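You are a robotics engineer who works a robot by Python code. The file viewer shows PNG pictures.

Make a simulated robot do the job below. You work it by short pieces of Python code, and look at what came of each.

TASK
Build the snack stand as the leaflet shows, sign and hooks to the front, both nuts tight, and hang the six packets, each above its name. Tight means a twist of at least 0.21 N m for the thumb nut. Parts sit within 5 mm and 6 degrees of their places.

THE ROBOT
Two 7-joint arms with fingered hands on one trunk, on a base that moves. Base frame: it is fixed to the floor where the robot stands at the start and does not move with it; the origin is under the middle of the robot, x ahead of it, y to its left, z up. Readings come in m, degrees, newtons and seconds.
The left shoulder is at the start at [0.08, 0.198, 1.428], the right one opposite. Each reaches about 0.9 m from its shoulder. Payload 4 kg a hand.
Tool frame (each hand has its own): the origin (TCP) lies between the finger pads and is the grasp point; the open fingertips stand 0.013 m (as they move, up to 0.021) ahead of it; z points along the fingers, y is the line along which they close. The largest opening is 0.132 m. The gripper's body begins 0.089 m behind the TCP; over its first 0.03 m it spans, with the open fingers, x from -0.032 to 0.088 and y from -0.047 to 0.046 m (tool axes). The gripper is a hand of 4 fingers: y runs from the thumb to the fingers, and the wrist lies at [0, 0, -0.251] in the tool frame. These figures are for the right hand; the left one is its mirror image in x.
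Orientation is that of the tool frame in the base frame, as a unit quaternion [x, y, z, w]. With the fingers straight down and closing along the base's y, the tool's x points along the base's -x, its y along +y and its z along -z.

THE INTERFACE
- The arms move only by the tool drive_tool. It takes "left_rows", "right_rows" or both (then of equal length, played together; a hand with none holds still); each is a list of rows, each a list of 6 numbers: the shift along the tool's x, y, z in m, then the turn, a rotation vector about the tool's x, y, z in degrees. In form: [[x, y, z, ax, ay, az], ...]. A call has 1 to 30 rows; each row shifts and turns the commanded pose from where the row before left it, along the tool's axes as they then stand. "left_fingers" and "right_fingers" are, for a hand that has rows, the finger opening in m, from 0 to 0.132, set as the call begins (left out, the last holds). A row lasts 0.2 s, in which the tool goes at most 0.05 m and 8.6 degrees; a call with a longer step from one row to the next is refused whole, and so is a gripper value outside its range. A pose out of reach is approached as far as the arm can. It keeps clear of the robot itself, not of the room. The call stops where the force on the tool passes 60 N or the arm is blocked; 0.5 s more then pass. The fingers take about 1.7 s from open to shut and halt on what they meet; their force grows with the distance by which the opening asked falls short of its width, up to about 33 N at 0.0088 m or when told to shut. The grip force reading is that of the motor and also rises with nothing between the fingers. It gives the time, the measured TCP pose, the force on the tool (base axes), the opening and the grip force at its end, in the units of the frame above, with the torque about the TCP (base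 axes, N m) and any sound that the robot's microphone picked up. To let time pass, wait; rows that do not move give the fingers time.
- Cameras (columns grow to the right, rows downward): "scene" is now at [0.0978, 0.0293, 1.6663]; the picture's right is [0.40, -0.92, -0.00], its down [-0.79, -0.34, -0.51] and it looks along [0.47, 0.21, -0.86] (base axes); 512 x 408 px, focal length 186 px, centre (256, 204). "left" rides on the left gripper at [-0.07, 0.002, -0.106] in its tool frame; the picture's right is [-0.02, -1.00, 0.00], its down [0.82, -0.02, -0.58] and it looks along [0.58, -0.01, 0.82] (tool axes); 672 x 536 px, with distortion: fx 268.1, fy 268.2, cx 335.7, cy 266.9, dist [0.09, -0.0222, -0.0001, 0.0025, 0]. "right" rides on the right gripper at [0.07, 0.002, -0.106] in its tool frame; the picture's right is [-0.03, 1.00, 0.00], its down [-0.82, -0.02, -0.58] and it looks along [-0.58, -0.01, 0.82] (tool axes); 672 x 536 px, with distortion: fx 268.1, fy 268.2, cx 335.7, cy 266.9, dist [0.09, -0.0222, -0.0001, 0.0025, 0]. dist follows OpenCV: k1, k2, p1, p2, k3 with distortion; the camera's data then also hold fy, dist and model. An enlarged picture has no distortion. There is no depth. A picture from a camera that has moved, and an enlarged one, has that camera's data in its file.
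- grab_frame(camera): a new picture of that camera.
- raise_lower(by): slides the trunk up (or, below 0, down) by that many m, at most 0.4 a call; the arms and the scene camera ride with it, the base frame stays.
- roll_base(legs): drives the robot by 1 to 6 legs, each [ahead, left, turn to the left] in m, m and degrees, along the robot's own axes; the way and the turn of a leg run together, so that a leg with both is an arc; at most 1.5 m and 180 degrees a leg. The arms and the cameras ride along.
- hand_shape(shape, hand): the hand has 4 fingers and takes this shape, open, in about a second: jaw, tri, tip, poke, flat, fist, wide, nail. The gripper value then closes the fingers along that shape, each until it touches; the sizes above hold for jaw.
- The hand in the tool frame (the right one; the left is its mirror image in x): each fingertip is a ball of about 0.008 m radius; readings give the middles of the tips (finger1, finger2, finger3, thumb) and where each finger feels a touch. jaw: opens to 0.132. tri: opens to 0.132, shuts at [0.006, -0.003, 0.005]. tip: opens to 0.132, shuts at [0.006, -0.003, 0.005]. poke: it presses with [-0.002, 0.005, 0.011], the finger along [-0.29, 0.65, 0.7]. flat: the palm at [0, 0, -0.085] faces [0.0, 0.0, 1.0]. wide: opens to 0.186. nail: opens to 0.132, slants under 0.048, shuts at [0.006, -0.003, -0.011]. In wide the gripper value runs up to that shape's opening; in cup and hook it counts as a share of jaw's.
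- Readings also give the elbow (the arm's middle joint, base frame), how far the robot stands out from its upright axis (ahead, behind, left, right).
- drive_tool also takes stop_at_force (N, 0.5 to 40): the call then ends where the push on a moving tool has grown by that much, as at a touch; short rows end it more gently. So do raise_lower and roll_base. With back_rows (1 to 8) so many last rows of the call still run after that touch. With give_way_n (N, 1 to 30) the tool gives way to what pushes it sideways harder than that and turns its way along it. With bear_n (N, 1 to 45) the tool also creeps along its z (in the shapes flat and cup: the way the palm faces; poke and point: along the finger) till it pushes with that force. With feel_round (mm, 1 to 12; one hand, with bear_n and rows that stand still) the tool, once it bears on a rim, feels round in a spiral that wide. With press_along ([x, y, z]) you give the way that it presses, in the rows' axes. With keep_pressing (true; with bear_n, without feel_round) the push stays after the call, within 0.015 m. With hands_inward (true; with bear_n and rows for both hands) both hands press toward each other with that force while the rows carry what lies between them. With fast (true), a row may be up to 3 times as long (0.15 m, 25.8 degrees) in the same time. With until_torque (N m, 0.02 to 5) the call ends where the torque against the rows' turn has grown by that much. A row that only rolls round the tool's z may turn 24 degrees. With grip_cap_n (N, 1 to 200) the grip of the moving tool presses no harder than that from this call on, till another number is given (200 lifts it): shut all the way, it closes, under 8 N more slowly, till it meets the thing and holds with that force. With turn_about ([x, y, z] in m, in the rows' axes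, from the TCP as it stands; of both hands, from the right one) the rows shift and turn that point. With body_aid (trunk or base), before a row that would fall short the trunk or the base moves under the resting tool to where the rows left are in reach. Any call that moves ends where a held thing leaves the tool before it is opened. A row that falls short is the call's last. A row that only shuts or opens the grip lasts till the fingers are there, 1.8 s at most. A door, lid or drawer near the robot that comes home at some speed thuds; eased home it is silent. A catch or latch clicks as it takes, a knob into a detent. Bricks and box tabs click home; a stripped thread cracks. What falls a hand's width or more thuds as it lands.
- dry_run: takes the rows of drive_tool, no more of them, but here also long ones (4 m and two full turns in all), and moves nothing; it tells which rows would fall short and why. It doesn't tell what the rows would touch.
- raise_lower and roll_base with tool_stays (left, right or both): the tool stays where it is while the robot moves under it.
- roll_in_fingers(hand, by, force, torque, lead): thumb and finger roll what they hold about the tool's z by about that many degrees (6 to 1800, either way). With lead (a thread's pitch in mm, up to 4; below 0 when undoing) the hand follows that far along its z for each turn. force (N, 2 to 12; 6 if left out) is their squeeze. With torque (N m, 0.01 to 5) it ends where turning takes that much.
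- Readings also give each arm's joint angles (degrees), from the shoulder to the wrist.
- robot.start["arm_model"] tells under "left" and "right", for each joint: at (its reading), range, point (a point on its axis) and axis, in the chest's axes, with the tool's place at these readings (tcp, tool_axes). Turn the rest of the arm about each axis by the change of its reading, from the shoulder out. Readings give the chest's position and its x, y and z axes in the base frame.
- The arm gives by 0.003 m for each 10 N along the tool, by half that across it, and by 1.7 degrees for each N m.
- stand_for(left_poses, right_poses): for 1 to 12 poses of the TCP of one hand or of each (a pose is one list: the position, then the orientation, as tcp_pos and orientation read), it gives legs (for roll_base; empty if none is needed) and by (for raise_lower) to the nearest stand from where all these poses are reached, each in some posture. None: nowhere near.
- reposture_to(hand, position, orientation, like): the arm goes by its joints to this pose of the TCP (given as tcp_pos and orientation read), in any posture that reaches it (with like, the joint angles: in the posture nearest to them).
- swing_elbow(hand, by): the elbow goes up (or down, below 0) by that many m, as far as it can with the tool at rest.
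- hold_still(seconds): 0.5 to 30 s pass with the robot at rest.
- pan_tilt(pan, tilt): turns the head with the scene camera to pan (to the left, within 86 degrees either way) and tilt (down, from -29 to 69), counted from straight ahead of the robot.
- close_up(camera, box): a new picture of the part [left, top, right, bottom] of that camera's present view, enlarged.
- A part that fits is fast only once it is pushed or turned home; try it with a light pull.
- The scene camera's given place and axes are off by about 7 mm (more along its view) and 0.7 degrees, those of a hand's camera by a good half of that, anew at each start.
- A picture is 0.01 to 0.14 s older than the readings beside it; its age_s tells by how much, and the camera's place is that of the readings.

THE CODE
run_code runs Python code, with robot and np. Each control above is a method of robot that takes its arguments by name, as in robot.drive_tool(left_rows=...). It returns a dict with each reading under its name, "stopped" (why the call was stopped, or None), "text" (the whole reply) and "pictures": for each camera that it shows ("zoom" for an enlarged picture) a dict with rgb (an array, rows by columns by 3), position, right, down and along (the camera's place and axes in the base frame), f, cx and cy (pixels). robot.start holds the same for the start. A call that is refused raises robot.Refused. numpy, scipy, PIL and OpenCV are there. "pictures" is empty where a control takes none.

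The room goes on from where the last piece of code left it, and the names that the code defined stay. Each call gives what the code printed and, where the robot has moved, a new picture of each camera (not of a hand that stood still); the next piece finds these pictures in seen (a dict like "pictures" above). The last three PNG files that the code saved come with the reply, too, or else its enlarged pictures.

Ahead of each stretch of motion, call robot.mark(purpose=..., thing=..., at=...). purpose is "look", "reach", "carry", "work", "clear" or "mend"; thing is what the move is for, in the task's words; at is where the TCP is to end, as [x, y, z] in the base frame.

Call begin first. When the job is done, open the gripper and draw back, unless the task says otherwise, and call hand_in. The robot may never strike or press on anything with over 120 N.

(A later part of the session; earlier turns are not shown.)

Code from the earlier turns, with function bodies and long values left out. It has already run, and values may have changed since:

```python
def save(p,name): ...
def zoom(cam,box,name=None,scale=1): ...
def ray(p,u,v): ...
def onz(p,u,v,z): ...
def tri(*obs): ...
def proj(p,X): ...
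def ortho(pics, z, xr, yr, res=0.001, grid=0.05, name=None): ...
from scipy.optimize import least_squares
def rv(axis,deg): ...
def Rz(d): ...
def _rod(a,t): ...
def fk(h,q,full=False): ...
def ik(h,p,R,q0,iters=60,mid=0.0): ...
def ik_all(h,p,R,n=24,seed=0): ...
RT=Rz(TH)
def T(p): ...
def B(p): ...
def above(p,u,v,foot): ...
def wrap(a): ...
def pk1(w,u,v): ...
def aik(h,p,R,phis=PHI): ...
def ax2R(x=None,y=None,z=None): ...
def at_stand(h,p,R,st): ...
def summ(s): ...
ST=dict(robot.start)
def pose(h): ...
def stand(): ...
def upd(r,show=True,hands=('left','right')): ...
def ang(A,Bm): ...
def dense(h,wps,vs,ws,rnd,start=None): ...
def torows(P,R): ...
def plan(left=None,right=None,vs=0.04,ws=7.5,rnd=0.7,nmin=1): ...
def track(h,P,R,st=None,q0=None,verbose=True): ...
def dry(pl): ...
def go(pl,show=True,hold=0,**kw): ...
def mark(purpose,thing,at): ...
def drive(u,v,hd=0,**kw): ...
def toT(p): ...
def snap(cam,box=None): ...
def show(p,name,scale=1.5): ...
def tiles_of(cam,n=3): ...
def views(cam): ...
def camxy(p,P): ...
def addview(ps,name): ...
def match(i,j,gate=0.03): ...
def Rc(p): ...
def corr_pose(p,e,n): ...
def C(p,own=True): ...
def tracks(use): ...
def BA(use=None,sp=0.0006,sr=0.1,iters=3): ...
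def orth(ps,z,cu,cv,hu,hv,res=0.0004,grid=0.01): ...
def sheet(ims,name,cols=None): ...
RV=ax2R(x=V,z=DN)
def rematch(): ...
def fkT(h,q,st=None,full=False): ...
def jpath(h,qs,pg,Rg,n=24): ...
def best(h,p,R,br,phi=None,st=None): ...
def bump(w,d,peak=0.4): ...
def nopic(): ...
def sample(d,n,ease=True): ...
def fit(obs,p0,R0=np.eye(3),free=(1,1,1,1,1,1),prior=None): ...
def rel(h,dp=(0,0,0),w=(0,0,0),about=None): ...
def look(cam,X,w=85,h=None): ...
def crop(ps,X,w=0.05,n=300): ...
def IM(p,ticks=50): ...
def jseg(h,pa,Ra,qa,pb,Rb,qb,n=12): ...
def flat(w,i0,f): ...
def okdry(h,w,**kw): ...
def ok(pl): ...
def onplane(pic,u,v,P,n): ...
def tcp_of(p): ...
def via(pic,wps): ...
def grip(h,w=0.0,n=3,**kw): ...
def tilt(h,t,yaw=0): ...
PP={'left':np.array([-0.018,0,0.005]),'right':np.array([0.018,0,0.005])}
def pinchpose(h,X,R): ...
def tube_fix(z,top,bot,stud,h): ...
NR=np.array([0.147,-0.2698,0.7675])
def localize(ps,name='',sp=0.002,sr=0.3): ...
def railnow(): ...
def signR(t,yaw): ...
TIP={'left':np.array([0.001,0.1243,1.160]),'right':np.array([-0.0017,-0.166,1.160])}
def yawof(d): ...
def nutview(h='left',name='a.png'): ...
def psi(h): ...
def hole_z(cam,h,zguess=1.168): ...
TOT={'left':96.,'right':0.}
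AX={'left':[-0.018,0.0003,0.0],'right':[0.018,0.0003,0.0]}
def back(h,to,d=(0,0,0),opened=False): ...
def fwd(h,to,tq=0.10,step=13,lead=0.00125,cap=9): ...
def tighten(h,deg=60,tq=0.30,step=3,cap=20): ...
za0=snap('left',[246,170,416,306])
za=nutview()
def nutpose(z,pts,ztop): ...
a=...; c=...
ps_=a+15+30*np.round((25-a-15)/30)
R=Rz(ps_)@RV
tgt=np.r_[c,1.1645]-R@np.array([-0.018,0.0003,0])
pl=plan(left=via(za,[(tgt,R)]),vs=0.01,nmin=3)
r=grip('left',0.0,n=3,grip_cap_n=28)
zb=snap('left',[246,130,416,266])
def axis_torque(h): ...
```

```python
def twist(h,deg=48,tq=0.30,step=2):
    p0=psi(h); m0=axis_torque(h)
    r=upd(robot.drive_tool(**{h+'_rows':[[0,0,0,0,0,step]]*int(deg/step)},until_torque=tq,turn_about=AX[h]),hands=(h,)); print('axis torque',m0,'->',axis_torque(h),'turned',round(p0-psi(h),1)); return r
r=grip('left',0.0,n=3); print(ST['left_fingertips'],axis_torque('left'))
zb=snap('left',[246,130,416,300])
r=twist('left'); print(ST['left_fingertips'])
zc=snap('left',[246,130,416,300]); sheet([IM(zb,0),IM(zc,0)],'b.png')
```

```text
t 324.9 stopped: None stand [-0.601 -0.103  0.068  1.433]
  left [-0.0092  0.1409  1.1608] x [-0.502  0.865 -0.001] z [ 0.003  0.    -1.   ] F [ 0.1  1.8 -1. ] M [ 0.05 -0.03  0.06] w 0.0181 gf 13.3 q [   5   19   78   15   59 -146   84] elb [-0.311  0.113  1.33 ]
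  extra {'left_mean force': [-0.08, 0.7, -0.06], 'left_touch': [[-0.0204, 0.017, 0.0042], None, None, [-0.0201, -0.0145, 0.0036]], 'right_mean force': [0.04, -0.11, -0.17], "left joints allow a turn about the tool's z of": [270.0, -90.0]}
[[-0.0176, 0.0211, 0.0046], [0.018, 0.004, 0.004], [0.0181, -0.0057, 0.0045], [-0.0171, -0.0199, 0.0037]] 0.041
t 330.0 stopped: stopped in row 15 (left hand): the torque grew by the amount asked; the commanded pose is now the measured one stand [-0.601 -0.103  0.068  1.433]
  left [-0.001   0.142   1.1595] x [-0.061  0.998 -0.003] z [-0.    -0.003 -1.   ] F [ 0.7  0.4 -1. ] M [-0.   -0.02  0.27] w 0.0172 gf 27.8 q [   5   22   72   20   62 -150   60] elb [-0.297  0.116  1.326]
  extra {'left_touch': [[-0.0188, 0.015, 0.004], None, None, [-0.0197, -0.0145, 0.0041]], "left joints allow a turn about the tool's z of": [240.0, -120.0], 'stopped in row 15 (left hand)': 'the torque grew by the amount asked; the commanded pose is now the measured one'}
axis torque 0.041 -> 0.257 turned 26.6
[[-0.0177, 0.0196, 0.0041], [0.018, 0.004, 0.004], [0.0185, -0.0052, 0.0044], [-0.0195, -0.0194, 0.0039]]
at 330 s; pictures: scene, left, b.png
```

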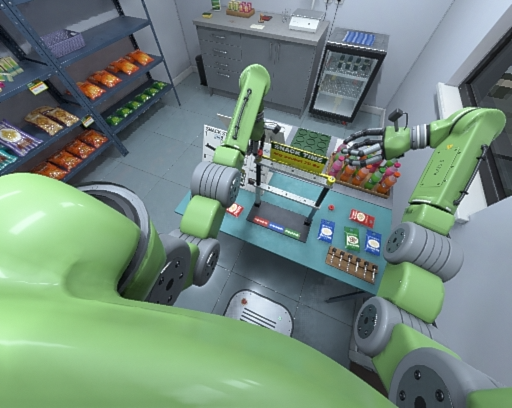

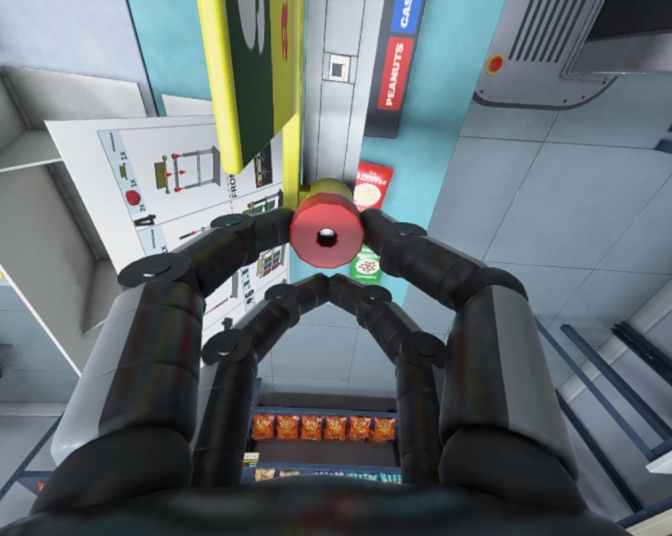

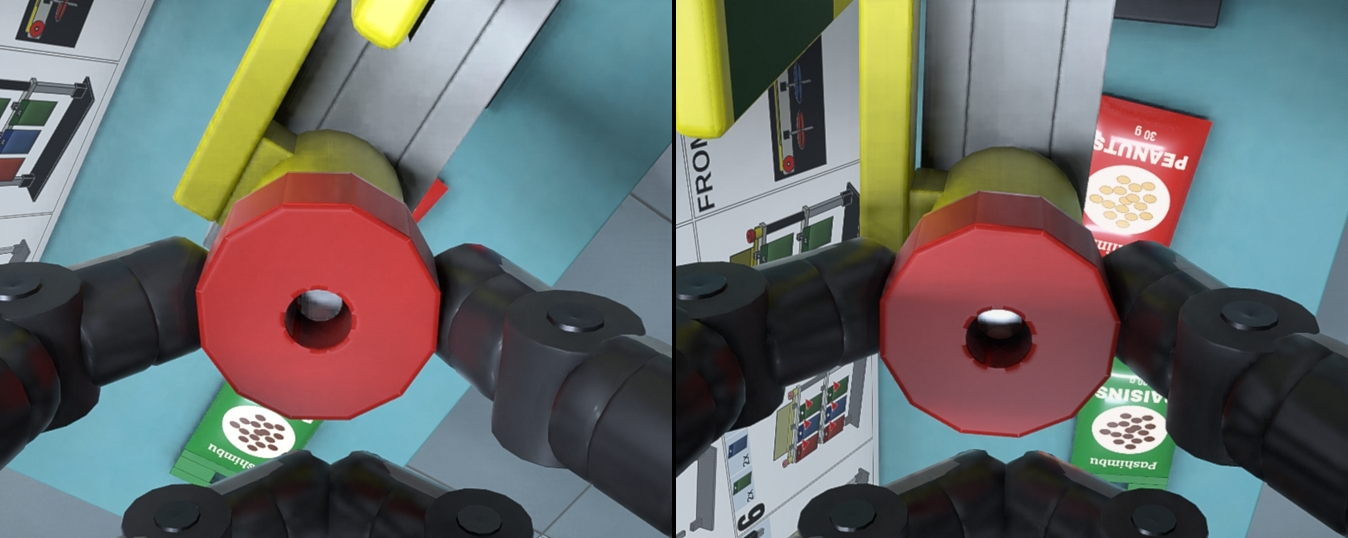

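```python
nutpose(zb,[(285,204),(356,205),(411,236),(440,291),(230,237),(197,289),(201,347),(235,394),(291,419),(352,418),(406,392),(439,346)],1.166)
nutpose(zc,[(297,224),(366,230),(420,269),(444,324),(434,377),(399,417),(344,437),(284,433),(231,405),(204,355),(207,299),(241,251)],1.166)
ms=[]
r=upd(robot.hold_still(seconds=0.5),False); print(axis_torque('left'),ST['left_ft_torque']); nopic()
```

```text
centre [0.0006 0.1252] R 0.01609772674471223 corner angle mod 30 -14.165927447645474
centre [0.0005 0.1258] R 0.01605451868131549 corner angle mod 30 13.766636645560496
0.32 [-0.01, 0.02, 0.31]
at 331 s; pictures: scene, z.png
```

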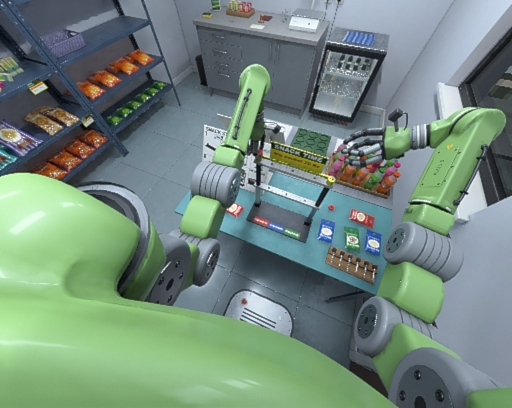

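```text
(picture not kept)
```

```python
mark('clear','thumb nut',[-0.22,0.32,1.08])
r=grip('left',0.045,n=2)
p,R=pose('left')
pl=plan(left=[(p+[0,0,0.025],R),([-0.04,0.21,1.18],RV),([-0.20,0.36,1.04],RV)],rnd=0.5); r=dry(pl); assert ok(pl); r=go(pl)
s1=look('scene',TIP['left']+[0,0,0.0],40); sheet([IM(crop(s1,TIP['left']-[0,0,0.01],0.08,400),0)],'a.png')
mark('reach','thumb nut',NR)
r=drive(-0.50,-0.15,0)
RNR=Rz(0)@RV
wR=[([0.14,-0.265,1.15],signR(20,0)),([0.147,-0.2698,0.94],RNR)]
pl=plan(right=wR,rnd=0.6); r=dry(pl)
```

```text
t 332.9 stopped: None stand [-0.601 -0.104  0.062  1.433]
  left [-0.0014  0.1423  1.1652] x [-0.053  0.999 -0.003] z [-0.    -0.003 -1.   ] F [ 0.9 -0.2 -0.3] M [0.02 0.02 0.01] w 0.047 gf 0.0 q [   5   23   72   19   62 -150   60] elb [-0.297  0.113  1.33 ]
  extra {'left_mean force': [0.02, 0.05, 0.11], 'right_mean force': [0.03, 0.02, 0.1], "left joints allow a turn about the tool's z of": [240.0, -120.0]}
left ok, least margin 4 at 5 end q [  39  -13   69   56   60 -148   21] phi [16, 16, 16, 16, 16, 16, 16, 16, 16, 16, 16]
11 rows; dry: every row is in reach
left fingertips at the last pose, as now bent (base frame): [[0.343, 0.688, 1.033], [0.337, 0.723, 1.033], [0.278, 0.712, 1.033], [0.283, 0.676, 1.033]]
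t 335.6 stopped: None stand [-0.603 -0.104  0.062  1.425]
  left [-0.2014  0.3593  1.0364] x [-0.001  1.    -0.   ] z [ 0.003 -0.    -1.   ] F [-0.4  0.4 -0.8] M [ 0.    0.01 -0.02] w 0.047 gf 0.0 q [  40  -16   76   51   57 -144   18] elb [-0.436  0.168  1.21 ]
  extra {"left joints allow a turn about the tool's z of": [200.0, -160.0]}
t 337.5 stopped: None stand [-0.495 -0.151 -0.171  1.427]
  left [-0.0952  0.3104  1.0366] x [-0.001  1.     0.003] z [ 0.     0.003 -1.   ] F [-0.6  0.2 -0.2] M [-0.01 -0.04  0.03] w 0.047 gf 0.2 q [  40  -16   76   51   57 -144   18] elb [-0.331  0.121  1.213]
  right [ 0.1204 -0.2209  1.2691] x [0.008 0.571 0.821] z [ 0.018  0.82  -0.571] F [-0.  -0.1  0.3] M [-0.02 -0.02 -0.05] w 0.0304 gf 0.0 q [   8   29   58   30  117 -144   76] elb [-0.176 -0.383  1.307]
right ok, least margin 17 at 2 end q [  -8   39   18   32   34 -108   42] phi [20, 16, 16, 16, 16, 16, 12, 8, 4, 0, -4, -8]
12 rows; dry: every row is in reach
right fingertips at the last pose, as now bent (base frame): [[0.785, 0.167, 0.936], [0.792, 0.131, 0.936], [0.746, 0.123, 0.936], [0.74, 0.159, 0.936]]
at 338 s; pictures: scene, right, left, a.png
```

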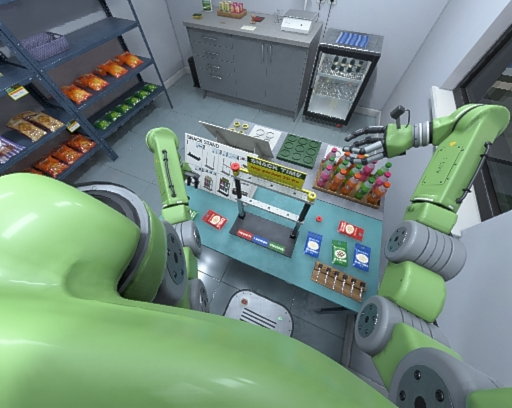

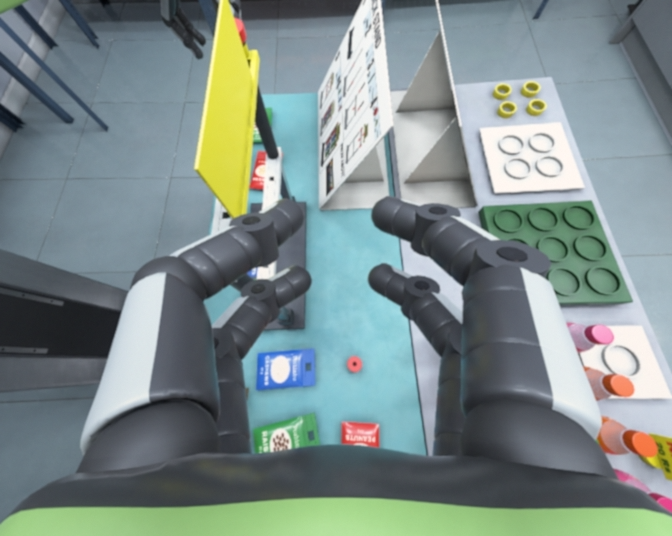

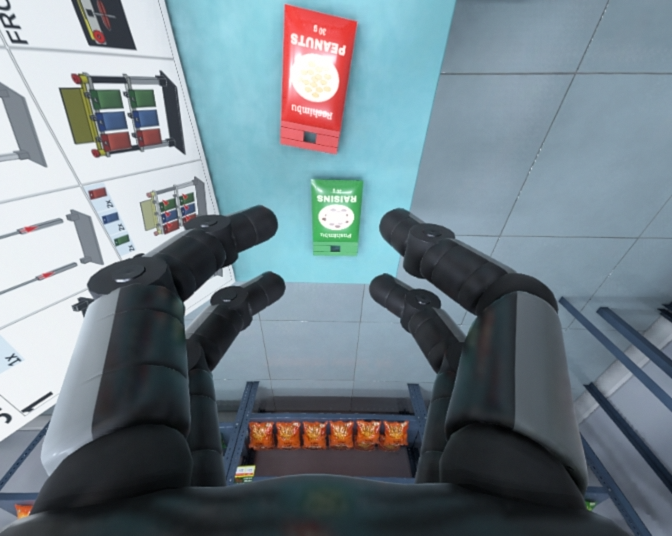

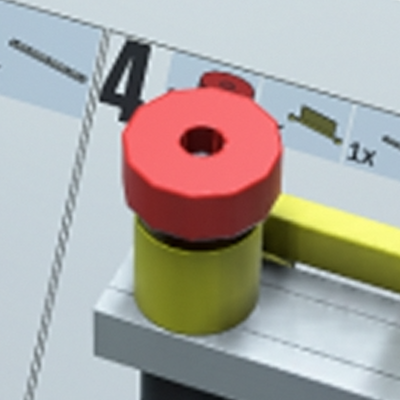

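```python
import inspect
print(stand(), ST)
for h in ('left','right'):
    p_,R_=pose(h); print(h,np.round(p_,4),np.round(R_,3).tolist())
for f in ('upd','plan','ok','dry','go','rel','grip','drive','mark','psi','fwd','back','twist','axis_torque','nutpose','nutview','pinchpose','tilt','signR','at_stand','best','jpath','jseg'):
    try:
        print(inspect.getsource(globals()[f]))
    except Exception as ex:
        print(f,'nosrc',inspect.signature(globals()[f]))
```

```text
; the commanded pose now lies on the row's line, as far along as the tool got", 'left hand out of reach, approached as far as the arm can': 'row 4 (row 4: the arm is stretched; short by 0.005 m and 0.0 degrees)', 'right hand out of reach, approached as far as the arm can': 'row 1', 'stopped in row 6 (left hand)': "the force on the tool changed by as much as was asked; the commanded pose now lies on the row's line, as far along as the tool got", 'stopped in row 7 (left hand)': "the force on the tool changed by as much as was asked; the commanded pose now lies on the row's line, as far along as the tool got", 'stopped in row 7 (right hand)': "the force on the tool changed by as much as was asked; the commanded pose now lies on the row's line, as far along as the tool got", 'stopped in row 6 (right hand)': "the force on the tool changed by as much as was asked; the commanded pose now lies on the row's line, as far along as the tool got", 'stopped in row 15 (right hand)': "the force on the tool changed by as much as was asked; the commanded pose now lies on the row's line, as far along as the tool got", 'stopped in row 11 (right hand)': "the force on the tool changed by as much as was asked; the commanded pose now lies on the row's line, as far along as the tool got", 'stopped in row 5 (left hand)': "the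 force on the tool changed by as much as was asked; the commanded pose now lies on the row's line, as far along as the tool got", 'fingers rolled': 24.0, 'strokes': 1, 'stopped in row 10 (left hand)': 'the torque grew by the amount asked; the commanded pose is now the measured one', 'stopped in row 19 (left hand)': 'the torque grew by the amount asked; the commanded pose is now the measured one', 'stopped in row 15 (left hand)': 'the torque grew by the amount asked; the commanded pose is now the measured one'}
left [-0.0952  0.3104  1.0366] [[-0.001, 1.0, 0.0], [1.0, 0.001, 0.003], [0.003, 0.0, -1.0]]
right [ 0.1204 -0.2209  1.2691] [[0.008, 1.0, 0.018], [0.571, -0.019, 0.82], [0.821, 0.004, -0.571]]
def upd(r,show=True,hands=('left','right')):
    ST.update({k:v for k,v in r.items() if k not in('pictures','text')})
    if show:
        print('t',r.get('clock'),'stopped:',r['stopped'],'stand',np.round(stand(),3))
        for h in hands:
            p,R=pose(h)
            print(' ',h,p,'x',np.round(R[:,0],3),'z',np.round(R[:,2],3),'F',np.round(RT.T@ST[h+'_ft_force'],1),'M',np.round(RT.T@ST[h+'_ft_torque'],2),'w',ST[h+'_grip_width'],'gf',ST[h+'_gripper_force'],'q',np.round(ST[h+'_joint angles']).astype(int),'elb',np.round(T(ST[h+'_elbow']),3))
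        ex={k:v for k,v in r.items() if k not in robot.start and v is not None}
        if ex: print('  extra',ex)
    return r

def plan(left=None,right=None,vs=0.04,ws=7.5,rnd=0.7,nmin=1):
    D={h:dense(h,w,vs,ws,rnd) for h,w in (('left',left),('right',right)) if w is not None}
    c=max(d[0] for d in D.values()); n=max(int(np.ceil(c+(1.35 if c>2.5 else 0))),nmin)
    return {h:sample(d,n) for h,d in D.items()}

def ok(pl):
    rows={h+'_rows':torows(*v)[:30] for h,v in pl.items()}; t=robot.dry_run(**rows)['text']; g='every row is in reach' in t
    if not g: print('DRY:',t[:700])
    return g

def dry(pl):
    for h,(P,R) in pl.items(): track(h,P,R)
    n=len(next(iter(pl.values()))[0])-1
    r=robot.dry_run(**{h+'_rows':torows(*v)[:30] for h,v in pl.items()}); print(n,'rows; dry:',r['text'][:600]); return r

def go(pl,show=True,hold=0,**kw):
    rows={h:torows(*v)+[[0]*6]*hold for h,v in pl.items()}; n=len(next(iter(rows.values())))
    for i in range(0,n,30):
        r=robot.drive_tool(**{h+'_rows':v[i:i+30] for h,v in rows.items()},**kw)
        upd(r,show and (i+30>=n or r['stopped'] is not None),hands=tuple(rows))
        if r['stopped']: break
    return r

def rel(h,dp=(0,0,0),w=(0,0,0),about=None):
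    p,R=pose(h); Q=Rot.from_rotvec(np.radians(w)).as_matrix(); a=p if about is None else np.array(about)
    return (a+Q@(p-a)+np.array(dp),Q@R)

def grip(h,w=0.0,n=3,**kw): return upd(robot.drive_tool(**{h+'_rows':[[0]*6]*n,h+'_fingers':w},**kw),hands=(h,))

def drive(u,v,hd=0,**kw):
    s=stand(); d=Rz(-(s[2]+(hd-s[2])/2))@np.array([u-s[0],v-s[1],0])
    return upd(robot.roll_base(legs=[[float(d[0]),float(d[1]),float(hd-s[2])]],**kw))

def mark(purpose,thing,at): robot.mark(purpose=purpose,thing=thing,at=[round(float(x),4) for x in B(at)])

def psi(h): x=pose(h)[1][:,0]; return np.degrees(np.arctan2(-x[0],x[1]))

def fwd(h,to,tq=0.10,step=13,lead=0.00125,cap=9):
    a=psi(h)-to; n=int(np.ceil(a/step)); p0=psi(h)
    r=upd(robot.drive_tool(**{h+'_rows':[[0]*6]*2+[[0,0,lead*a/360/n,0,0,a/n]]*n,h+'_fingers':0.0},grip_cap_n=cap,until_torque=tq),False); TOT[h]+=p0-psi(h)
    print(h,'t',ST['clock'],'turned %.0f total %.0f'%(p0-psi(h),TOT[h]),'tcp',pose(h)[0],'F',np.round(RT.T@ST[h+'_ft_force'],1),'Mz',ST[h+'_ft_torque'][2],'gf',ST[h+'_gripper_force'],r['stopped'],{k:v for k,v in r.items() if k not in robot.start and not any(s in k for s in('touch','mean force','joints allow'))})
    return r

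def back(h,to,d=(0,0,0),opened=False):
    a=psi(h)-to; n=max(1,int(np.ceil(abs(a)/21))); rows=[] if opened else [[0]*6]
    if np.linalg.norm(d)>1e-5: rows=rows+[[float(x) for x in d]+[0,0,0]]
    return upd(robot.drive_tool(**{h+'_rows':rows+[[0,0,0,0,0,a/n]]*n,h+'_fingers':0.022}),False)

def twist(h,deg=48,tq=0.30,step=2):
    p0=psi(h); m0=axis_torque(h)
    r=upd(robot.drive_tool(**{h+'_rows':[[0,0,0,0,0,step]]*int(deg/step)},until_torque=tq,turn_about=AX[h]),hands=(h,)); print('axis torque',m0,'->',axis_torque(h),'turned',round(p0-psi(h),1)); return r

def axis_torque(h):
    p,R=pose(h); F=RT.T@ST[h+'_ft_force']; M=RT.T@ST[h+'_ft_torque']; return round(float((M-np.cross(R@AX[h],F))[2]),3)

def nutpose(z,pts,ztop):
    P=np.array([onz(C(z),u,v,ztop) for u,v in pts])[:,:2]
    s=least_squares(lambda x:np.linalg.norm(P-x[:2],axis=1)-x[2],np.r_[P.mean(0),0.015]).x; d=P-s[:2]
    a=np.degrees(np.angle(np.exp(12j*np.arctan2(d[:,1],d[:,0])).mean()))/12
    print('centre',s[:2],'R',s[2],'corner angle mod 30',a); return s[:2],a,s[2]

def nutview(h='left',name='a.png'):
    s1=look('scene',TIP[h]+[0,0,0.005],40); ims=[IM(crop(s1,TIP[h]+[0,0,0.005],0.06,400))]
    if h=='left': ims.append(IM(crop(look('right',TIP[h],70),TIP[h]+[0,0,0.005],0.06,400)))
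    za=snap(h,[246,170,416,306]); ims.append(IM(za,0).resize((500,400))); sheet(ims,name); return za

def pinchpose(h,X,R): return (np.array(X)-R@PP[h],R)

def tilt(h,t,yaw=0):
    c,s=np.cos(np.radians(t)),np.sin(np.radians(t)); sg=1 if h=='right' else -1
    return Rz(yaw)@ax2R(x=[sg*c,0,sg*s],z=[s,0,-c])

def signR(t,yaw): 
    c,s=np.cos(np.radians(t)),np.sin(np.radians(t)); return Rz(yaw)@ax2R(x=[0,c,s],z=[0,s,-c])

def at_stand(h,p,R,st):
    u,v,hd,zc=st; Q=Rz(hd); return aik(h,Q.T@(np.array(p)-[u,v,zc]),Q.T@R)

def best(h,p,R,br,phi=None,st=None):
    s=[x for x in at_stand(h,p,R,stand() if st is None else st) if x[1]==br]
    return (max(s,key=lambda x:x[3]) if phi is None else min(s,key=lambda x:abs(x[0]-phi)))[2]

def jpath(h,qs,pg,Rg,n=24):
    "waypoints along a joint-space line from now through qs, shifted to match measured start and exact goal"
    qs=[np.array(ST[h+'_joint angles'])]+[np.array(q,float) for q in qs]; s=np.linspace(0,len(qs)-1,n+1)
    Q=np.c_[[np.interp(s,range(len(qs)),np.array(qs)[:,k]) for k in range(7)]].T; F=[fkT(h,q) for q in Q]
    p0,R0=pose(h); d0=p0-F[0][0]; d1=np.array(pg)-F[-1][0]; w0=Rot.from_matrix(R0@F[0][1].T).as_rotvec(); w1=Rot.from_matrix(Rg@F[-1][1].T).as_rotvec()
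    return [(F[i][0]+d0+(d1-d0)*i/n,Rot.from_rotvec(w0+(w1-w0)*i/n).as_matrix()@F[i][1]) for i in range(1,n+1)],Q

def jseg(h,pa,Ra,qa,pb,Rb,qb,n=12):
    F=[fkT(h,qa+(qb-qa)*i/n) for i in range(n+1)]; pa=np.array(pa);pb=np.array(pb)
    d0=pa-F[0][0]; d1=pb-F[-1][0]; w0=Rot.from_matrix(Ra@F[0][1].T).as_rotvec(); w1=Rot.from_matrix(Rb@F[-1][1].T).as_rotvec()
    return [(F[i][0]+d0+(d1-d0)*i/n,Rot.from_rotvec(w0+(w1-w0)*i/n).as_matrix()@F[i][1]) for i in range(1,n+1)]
at 338 s; pictures: none, as the robot has not moved
```

```python
print(np.round(stand(),3), NR, TIP, PP, AX, TOT)
print(ok(pl), [len(v[0]) for v in pl.values()])
s1=look('scene',NR,60); sheet([IM(crop(s1,NR,0.08,500))],'a.png'); nopic()
```

```text
[-0.495 -0.151 -0.171  1.427] [ 0.147  -0.2698  0.7675] {'left': array([0.001 , 0.1243, 1.16  ]), 'right': array([-0.0017, -0.166 ,  1.16  ])} {'left': array([-0.018,  0.   ,  0.005]), 'right': array([0.018, 0.   , 0.005])} {'left': [-0.018, 0.0003, 0.0], 'right': [0.018, 0.0003, 0.0]} {'left': np.float64(1646.887334202288), 'right': 0.0}
True [13]
at 338 s; pictures: scene, a.png, z.png
```

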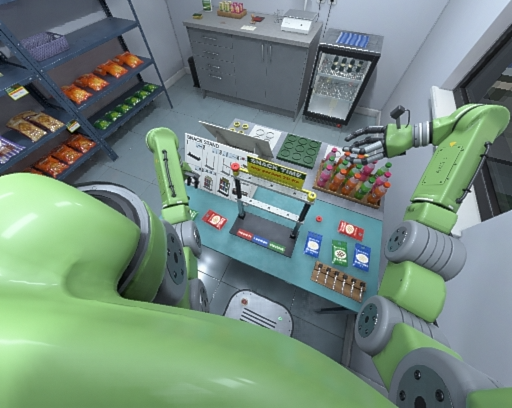

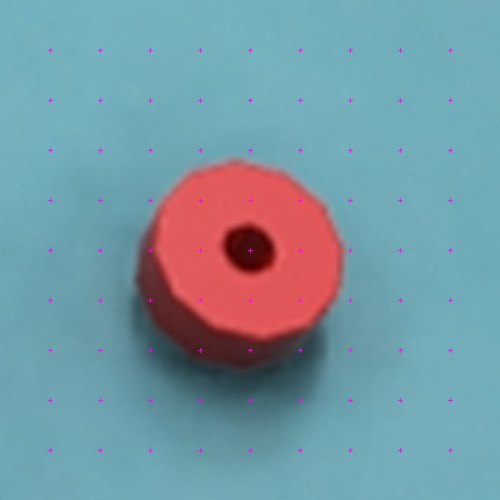

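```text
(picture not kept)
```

```python
mark('reach','right thumb nut',[0.147,-0.2698,0.7665])
r=go(pl,right_fingers=0.028)
print(np.round(stand(),3))
for z in (1.427,1.38,1.34,1.30,1.28):
    st=list(stand()); st[3]=z
    print(z, summ(at_stand('right',[0.147,-0.2698,0.7665],RV,st)), '|', summ(at_stand('right',[0.147,-0.2698,0.80],RV,st)))
```

```text
t 340.4 stopped: None stand [-0.498 -0.149 -0.16   1.421]
  right [ 0.1486 -0.2687  0.9429] x [-0.004  1.     0.001] z [ 0.002  0.001 -1.   ] F [ 0.8  0.1 -0.2] M [-0.01  0.01 -0.02] w 0.028 gf 0.1 q [  -8   42   11   39   36 -111   44] elb [-0.16  -0.311  1.226]
  extra {"right joints allow a turn about the tool's z of": [130.0, -210.0]}
[-0.498 -0.149 -0.16   1.421]
1.427  no |  no
1.38  no |  no
1.34  no |  +[-28..-20]m11 -[-28..-20]m23
1.3  +[-28..-20]m11 -[-28..-20]m18 |  +[-20..-8]m18 -[-20..-8]m25
1.28  +[-20..-12]m15 -[-20..-12]m29 |  +[-16..-4]m21 -[-16..-4]m28
at 340 s; pictures: scene, right
```

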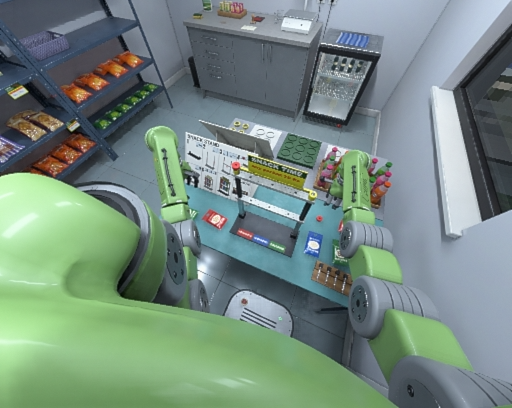

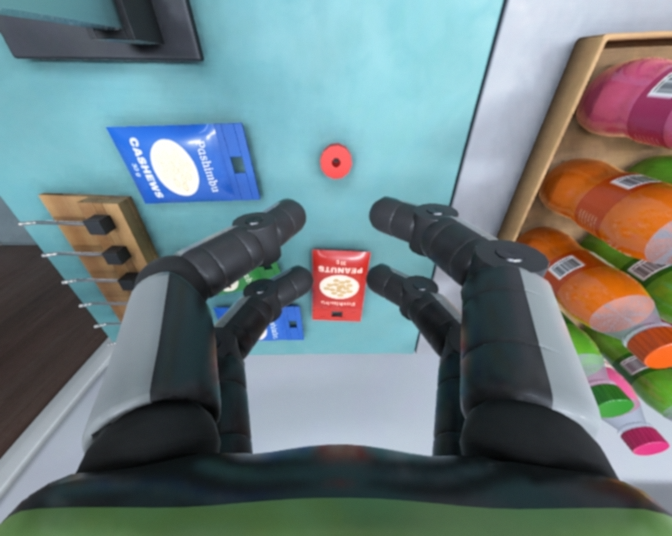

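```python
V11=localize(views('right')); nopic()
r=upd(robot.raise_lower(by=-0.13))
za=snap('right',[256,170,416,298]); sheet([IM(za)],'a.png')
print(proj(C(za),np.array([NR])))
```

```text
localize right 224 of 259 [-0.2   1.47  0.43  0.08  0.11 -0.03]
t 342.4 stopped: None stand [-0.5   -0.15  -0.16   1.296]
  left [-0.0982  0.3125  0.9075] x [-0.002  1.     0.001] z [ 0.002  0.001 -1.   ] F [-0.5  0.4  0.1] M [0.   0.01 0.03] w 0.047 gf 0.0 q [  40  -16   76   51   58 -145   18] elb [-0.329  0.12   1.084]
  right [ 0.1476 -0.2675  0.8131] x [-0.004  1.     0.001] z [ 0.002  0.001 -1.   ] F [ 0.6  0.9 -0.8] M [0.01 0.01 0.  ] w 0.028 gf 0.1 q [  -8   43    7   41   36 -111   44] elb [-0.157 -0.312  1.095]
[[352.82   202.6741]]
at 342 s; pictures: scene, right, left, z.png, a.png
```

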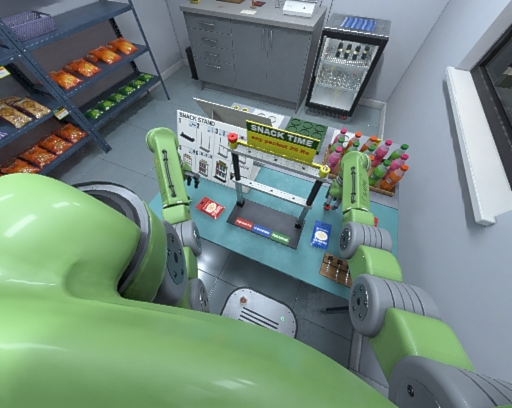

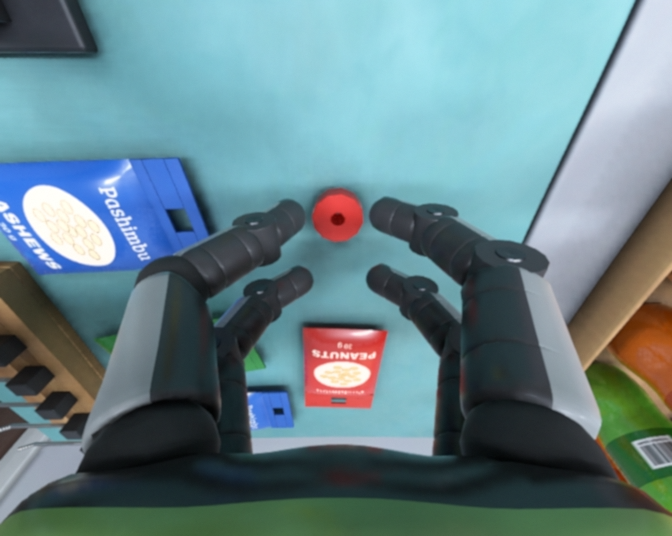

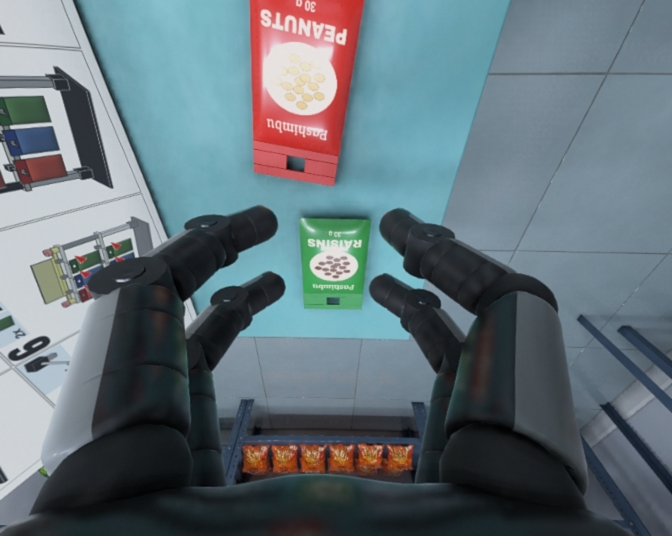

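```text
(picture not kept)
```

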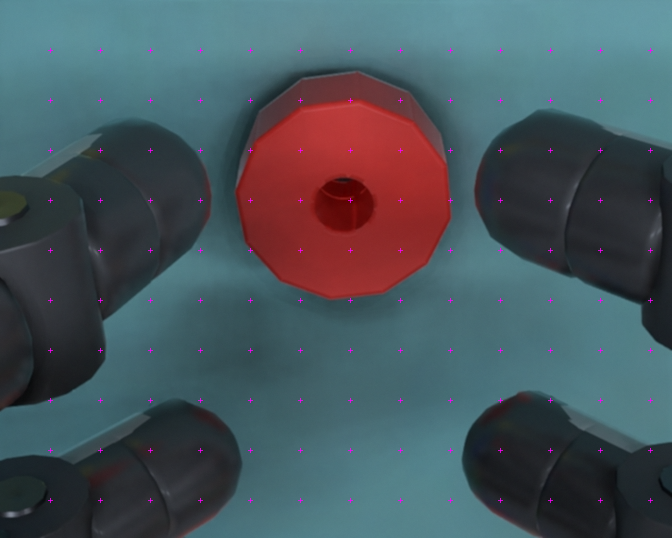

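```python
V12=localize(views('right')); V12L=localize(views('left')); nopic()
print(za['key']==V12[0]['key'])
pts=[(357,100),(304,107),(258,141),(237,190),(245,243),(280,283),(331,298),(385,292),(430,263),(451,215),(444,163),(409,121)]
cN,aN,rN=nutpose(za,pts,0.7675)
print(tcp_of(za)[0],pose('right')[0])
```

```text
localize right 100 of 108 [ 0.74  0.24 -0.02  0.11  0.02 -0.01]
localize left 36 of 67 [ 0.62  0.53 -0.28 -0.06  0.04 -0.06]
True
centre [ 0.1465 -0.2702] R 0.015983505655373997 corner angle mod 30 -8.404580989459472
[ 0.1466 -0.2685  0.8133] [ 0.1476 -0.2675  0.8131]
at 342 s; pictures: z.png
```

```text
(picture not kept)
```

```python
w=via(za,[([cN[0],cN[1],0.79],RV),([cN[0],cN[1],0.7668],RV)])
pl=plan(right=w,vs=0.014)
if ok(pl):
    r=go(pl,hold=1,stop_at_force=6) if False else go(pl,hold=1)
    zb=snap('right',[246,200,416,336]); sheet([IM(zb)],'a.png')
    print(proj(C(zb),np.array([[cN[0],cN[1],0.7675],pose('right')[0]+[0,0,0.001]])))
```

```text
t 343.8 stopped: None stand [-0.5   -0.15  -0.16   1.296]
  right [ 0.1492 -0.2695  0.7672] x [0.002 1.    0.   ] z [ 0.  0. -1.] F [-0.1  0.  -0.2] M [-0.01  0.    0.08] w 0.028 gf 0.1 q [ -8  50  -2  32  29 -96  37] elb [-0.147 -0.31   1.105]
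  extra {"right joints allow a turn about the tool's z of": [140.0, -210.0]}
[[348.6502 241.6332]
 [370.8839 239.663 ]]
at 344 s; pictures: scene, right, a.png
```

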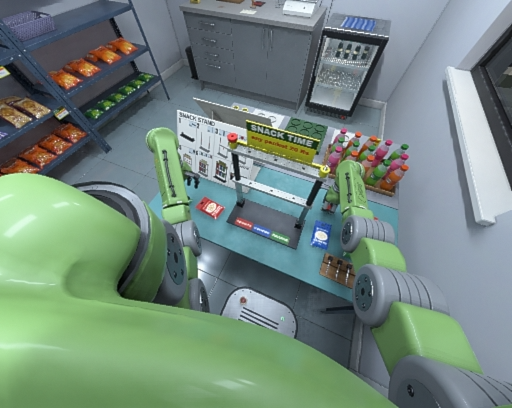

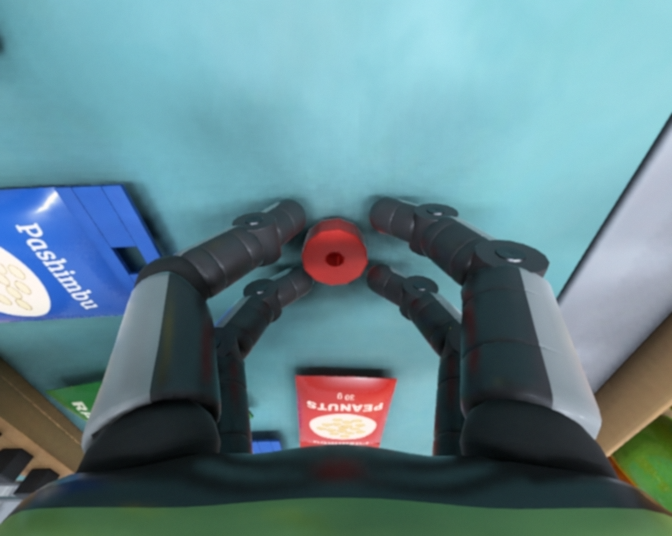

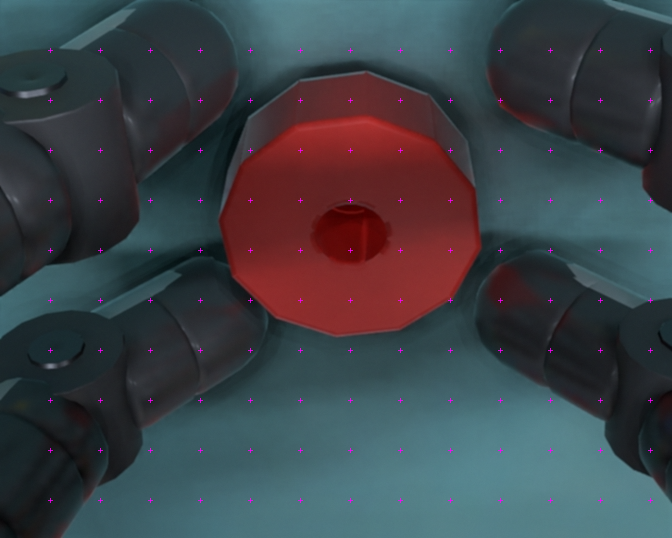

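```python
pts=[(365,116),(304,122),(247,159),(220,218),(232,275),(276,319),(337,336),(399,329),(454,298),(481,244),(473,188),(429,139)]
c2,a2,r2=nutpose(zb,pts,0.7675); pt,Rt=tcp_of(zb); d=Rt.T@(np.r_[c2,pt[2]]-pt); print(d)
r=upd(robot.drive_tool(right_rows=[[float(d[0]),float(d[1]),0.0004,0,0,0]]+[[0]*6]*5,right_fingers=0.0,grip_cap_n=6),hands=('right',))
zc=snap('right',[246,200,416,336]); sheet([IM(zc)],'a.png')
```

```text
centre [ 0.1467 -0.2692] R 0.016018800459179427 corner angle mod 30 -9.037327145621369
[-0.0007 -0.0019 -0.    ]
t 345.5 stopped: None stand [-0.5   -0.149 -0.16   1.296]
  right [ 0.1465 -0.2694  0.7659] x [0.002 1.    0.001] z [ 0.002  0.001 -1.   ] F [ 0.4 -0.2  0.5] M [ 0.03  0.02 -0.02] w 0.0048 gf 5.7 q [ -8  48   0  34  30 -98  38] elb [-0.153 -0.311  1.098]
  extra {'left_mean force': [0.16, 0.33, -0.05], 'right_mean force': [0.02, 0.05, 0.06], 'right_touch': [[0.0137, 0.0083, 0.0032], [-0.0157, 0.0048, 0.0026], [-0.015, -0.0044, 0.0029], [0.0131, -0.0044, 0.0032]], "right joints allow a turn about the tool's z of": [140.0, -210.0]}
at 345 s; pictures: scene, right, a.png
```

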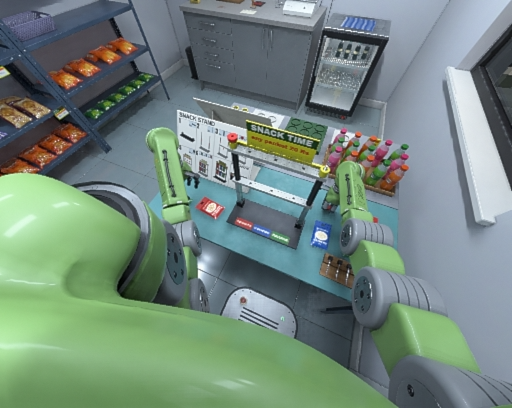

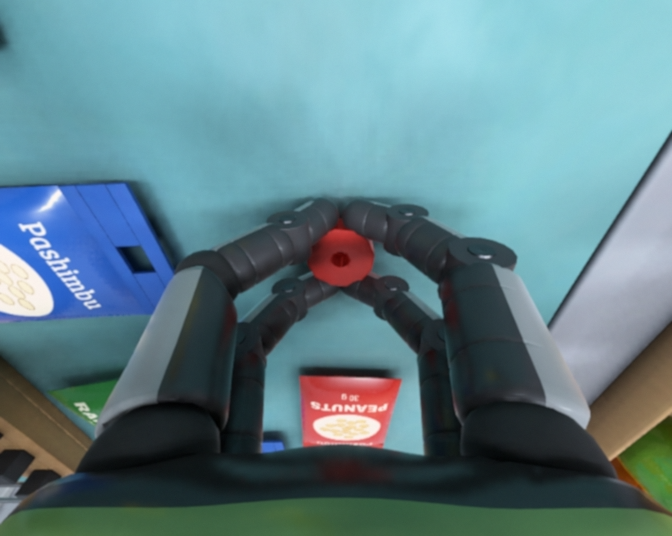

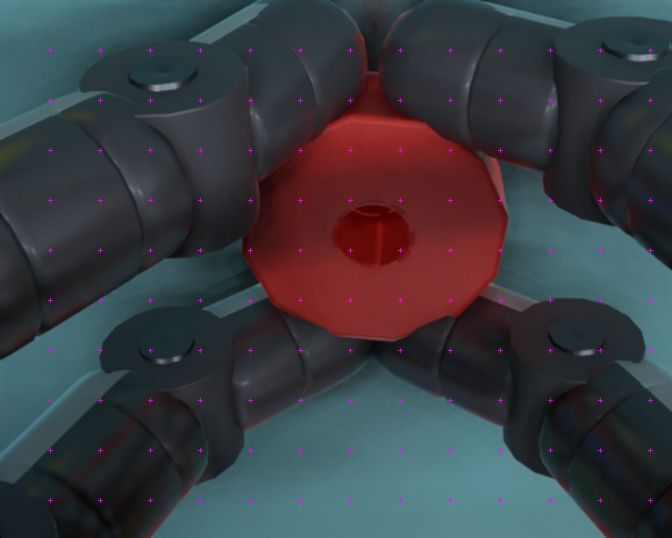

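```python
for st in ([-0.60,-0.15,0,1.427],[-0.62,-0.15,0,1.427],[-0.58,-0.15,0,1.427],[-0.60,-0.10,0,1.427],[-0.60,-0.05,0,1.427]):
    print(st)
    for ps in (33,12,-25,-63,-80):
        print('   ',ps,summ(at_stand('right',[-0.0017,-0.166,1.165],Rz(ps)@RV,st)),'|',summ(at_stand('right',[-0.0017,-0.166,1.195],Rz(ps)@RV,st)))
R_=Rz(12)@RV; x=R_[:,0]; print(np.degrees(np.arctan2(-x[0],x[1])))
```

```text
[-0.6, -0.15, 0, 1.427]
    33  +[12..20]m15 -[12..20]m15 |  +[16..20]m8 -[16..20]m8
    12  +[12..20]m15 -[12..20]m15 |  +[16..20]m8 -[16..20]m8
    -25  +[12..20]m7 -[12..20]m15 |  +[16..20]m7 -[16..20]m8
    -63  +[12..20]m14 -[12..20]m15 |  +[16..20]m8 -[16..20]m8
    -80  +[12..20]m15 -[12..20]m12 |  +[16..20]m8 -[16..20]m8
[-0.62, -0.15, 0, 1.427]
    33  +[12..20]m15 -[12..20]m15 |  +[12..20]m12 -[12..20]m12
    12  +[12..20]m15 -[12..20]m15 |  +[12..20]m12 -[12..20]m12
    -25  +[12..20]m8 -[12..20]m15 |  +[12..20]m8 -[12..20]m12
    -63  +[12..20]m13 -[12..20]m15 |  +[12..20]m12 -[12..20]m12
    -80  +[12..20]m15 -[12..20]m13 |  +[12..20]m12 -[12..20]m12
[-0.58, -0.15, 0, 1.427]
    33  +[12..20]m13 -[12..20]m13 |  +[16..20]m5 -[16..20]m5
    12  +[12..20]m13 -[12..20]m13 |  +[16..20]m5 -[16..20]m5
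    -25  +[12..20]m7 -[12..20]m13 |  +[16..20]m5 -[16..20]m5
    -63  +[12..20]m13 -[12..20]m13 |  +[16..20]m5 -[16..20]m5
    -80  +[12..20]m14 -[12..20]m11 |  +[16..20]m5 -[16..20]m5
[-0.6, -0.1, 0, 1.427]
    33  +[12..20]m14 -[12..20]m14 |  +[16..20]m5 -[16..20]m5
    12  +[12..20]m14 -[12..20]m14 |  +[16..20]m5 -[16..20]m5
    -25  +[12..20]m12 -[12..20]m14 |  +[16..20]m5 -[16..20]m5
    -63  +[12..16]m9 -[12..20]m14 |  +[16..16]m5 -[16..20]m5
    -80  +[12..20]m14 -[12..20]m14 |  +[16..20]m5 -[16..20]m5
[-0.6, -0.05, 0, 1.427]
    33  +[12..20]m13 -[12..20]m13 |  +[16..20]m5 -[16..20]m5
    12  +[12..20]m13 -[12..20]m13 |  +[16..20]m5 -[16..20]m5
    -25  +[12..20]m13 -[12..20]m13 |  +[16..20]m5 -[16..20]m5
    -63  +[12..16]m3 -[12..20]m13 |  +[16..16]m3 -[16..20]m5
    -80  +[12..20]m13 -[12..20]m13 |  +[16..20]m5 -[16..20]m5
12.0
at 345 s; pictures: none, as the robot has not moved
```

```python
mark('carry','right thumb nut',[-0.0017,-0.166,1.172])
r=upd(robot.raise_lower(by=0.131))
pl=plan(right=[([0.14,-0.27,1.05],Rz(5)@RV),([0.113,-0.225,1.20],Rz(12)@RV)],vs=0.04)
dry(pl)
```

```text
t 347.6 stopped: None stand [-0.498 -0.149 -0.16   1.426]
  left [-0.0964  0.3111  1.0375] x [-0.001  1.     0.001] z [ 0.002  0.001 -1.   ] F [-0.3  0.1  0.3] M [-0.01  0.    0.02] w 0.047 gf 0.1 q [  40  -16   76   51   57 -144   18] elb [-0.33   0.122  1.212]
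  right [ 0.1457 -0.2702  0.896 ] x [ 0.003  1.    -0.003] z [-0.    -0.003 -1.   ] F [-0.6  0.5  0. ] M [-0.03  0.01 -0.03] w 0.0041 gf 5.6 q [ -8  49   0  33  30 -98  38] elb [-0.151 -0.31   1.232]
  extra {'right_touch': [[0.0136, 0.0084, 0.0028], [-0.0147, 0.0048, 0.004], [-0.0154, -0.0044, 0.0045], [0.0147, -0.0044, 0.0043]]}
right ok, least margin 6 at 10 end q [ -13   36   69    8   60 -148   61] phi [-12, -4, 0, 4, 8, 12, 16, 16, 16, 16]
10 rows; dry: every row is in reach
right fingertips at the last pose, as now bent (base frame): [[0.727, 0.203, 1.197], [0.74, 0.169, 1.197], [0.727, 0.164, 1.197], [0.712, 0.198, 1.197]]
at 348 s; pictures: scene, right, left
```

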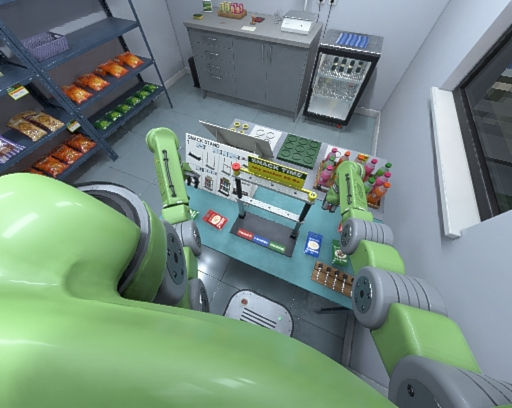

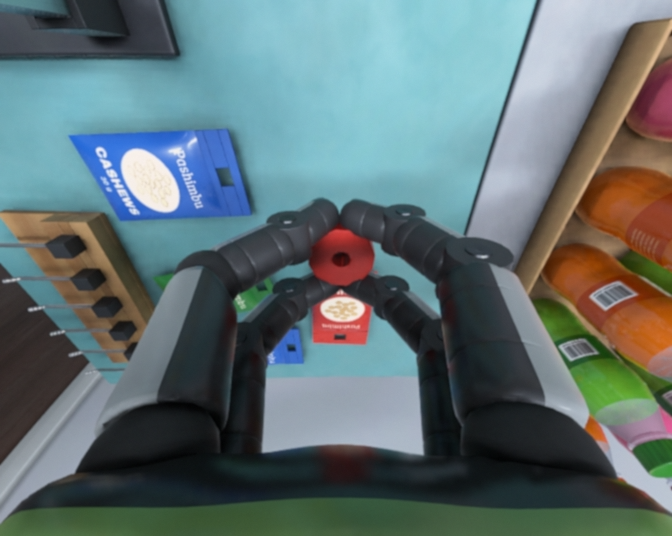

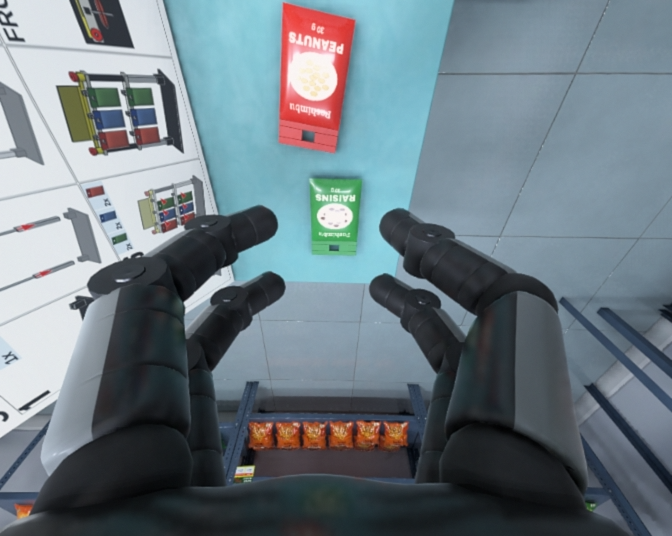

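```python
pl=plan(right=[([0.14,-0.27,1.05],Rz(5)@RV),([0.118,-0.225,1.192],Rz(12)@RV)],vs=0.04)
if ok(pl):
    r=go(pl)
    r=drive(-0.616,-0.15,0)
    V13=localize(views('right')); nopic()
    zc=snap('right',[226,130,456,314]); sheet([IM(zc)],'a.png')
    print(proj(C(zc),np.array([TIP['right']])))
```

```text
t 350.2 stopped: None stand [-0.498 -0.149 -0.16   1.425]
  right [ 0.1189 -0.2242  1.1941] x [-0.207  0.978  0.001] z [-0.003 -0.    -1.   ] F [ 0.2  0.1 -0.4] M [ 0.02 -0.01 -0.01] w 0.0036 gf 5.5 q [ -13   37   57   24   73 -163   74] elb [-0.161 -0.291  1.339]
  extra {'right_touch': [[0.0137, 0.0071, 0.0036], [-0.0157, 0.0051, 0.0047], [-0.0148, -0.0032, 0.0041], [0.0147, -0.0044, 0.0042]], "right joints allow a turn about the tool's z of": [110.0, -240.0]}
t 352.1 stopped: None stand [-0.623 -0.151 -0.107  1.424]
  left [-0.2175  0.3104  1.0381] x [-0.002  1.    -0.001] z [ 0.006 -0.001 -1.   ] F [0.4 0.5 0.4] M [-0.04 -0.03 -0.01] w 0.047 gf 0.0 q [  39  -16   76   50   58 -145   18] elb [-0.447  0.124  1.212]
  right [-0.0025 -0.2254  1.1964] x [-0.209  0.978 -0.002] z [ 0.001 -0.001 -1.   ] F [ 1.   0.2 -0.3] M [0.   0.   0.01] w 0.0035 gf 6.0 q [ -13   37   56   25   73 -163   74] elb [-0.278 -0.291  1.337]
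  extra {'right_touch': [[0.0138, 0.0075, 0.0041], [-0.0156, 0.0053, 0.0041], [-0.0148, -0.0031, 0.004], [0.0148, -0.0037, 0.0034]]}
localize right 123 of 158 [-0.71  0.04 -0.83 -0.08  0.04 -0.09]
[[409.7756 -58.8368]]
at 352 s; pictures: scene, right, left, z.png, a.png
```

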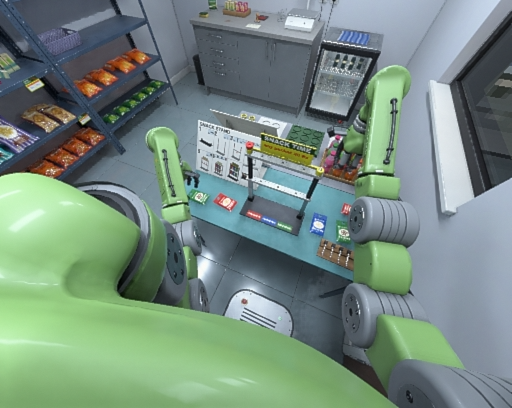

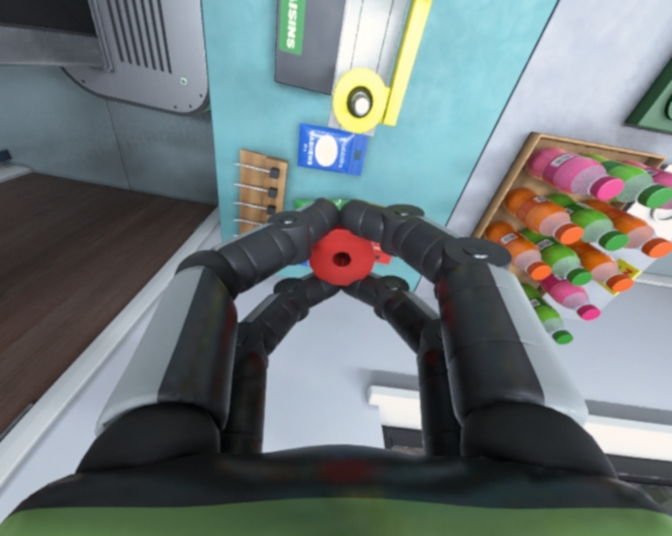

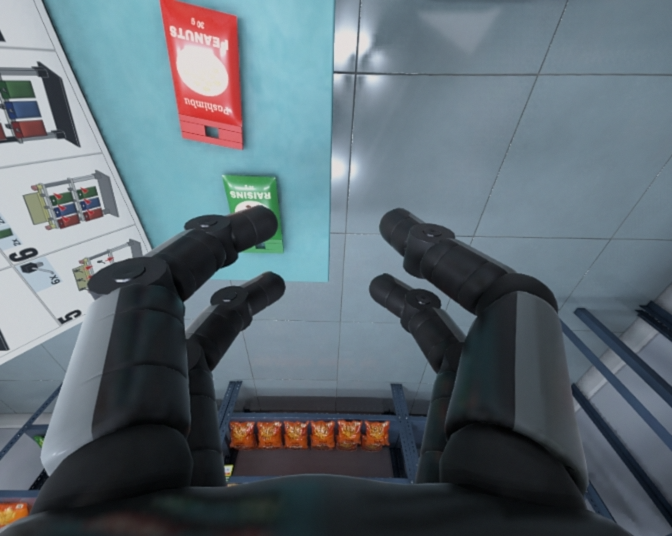

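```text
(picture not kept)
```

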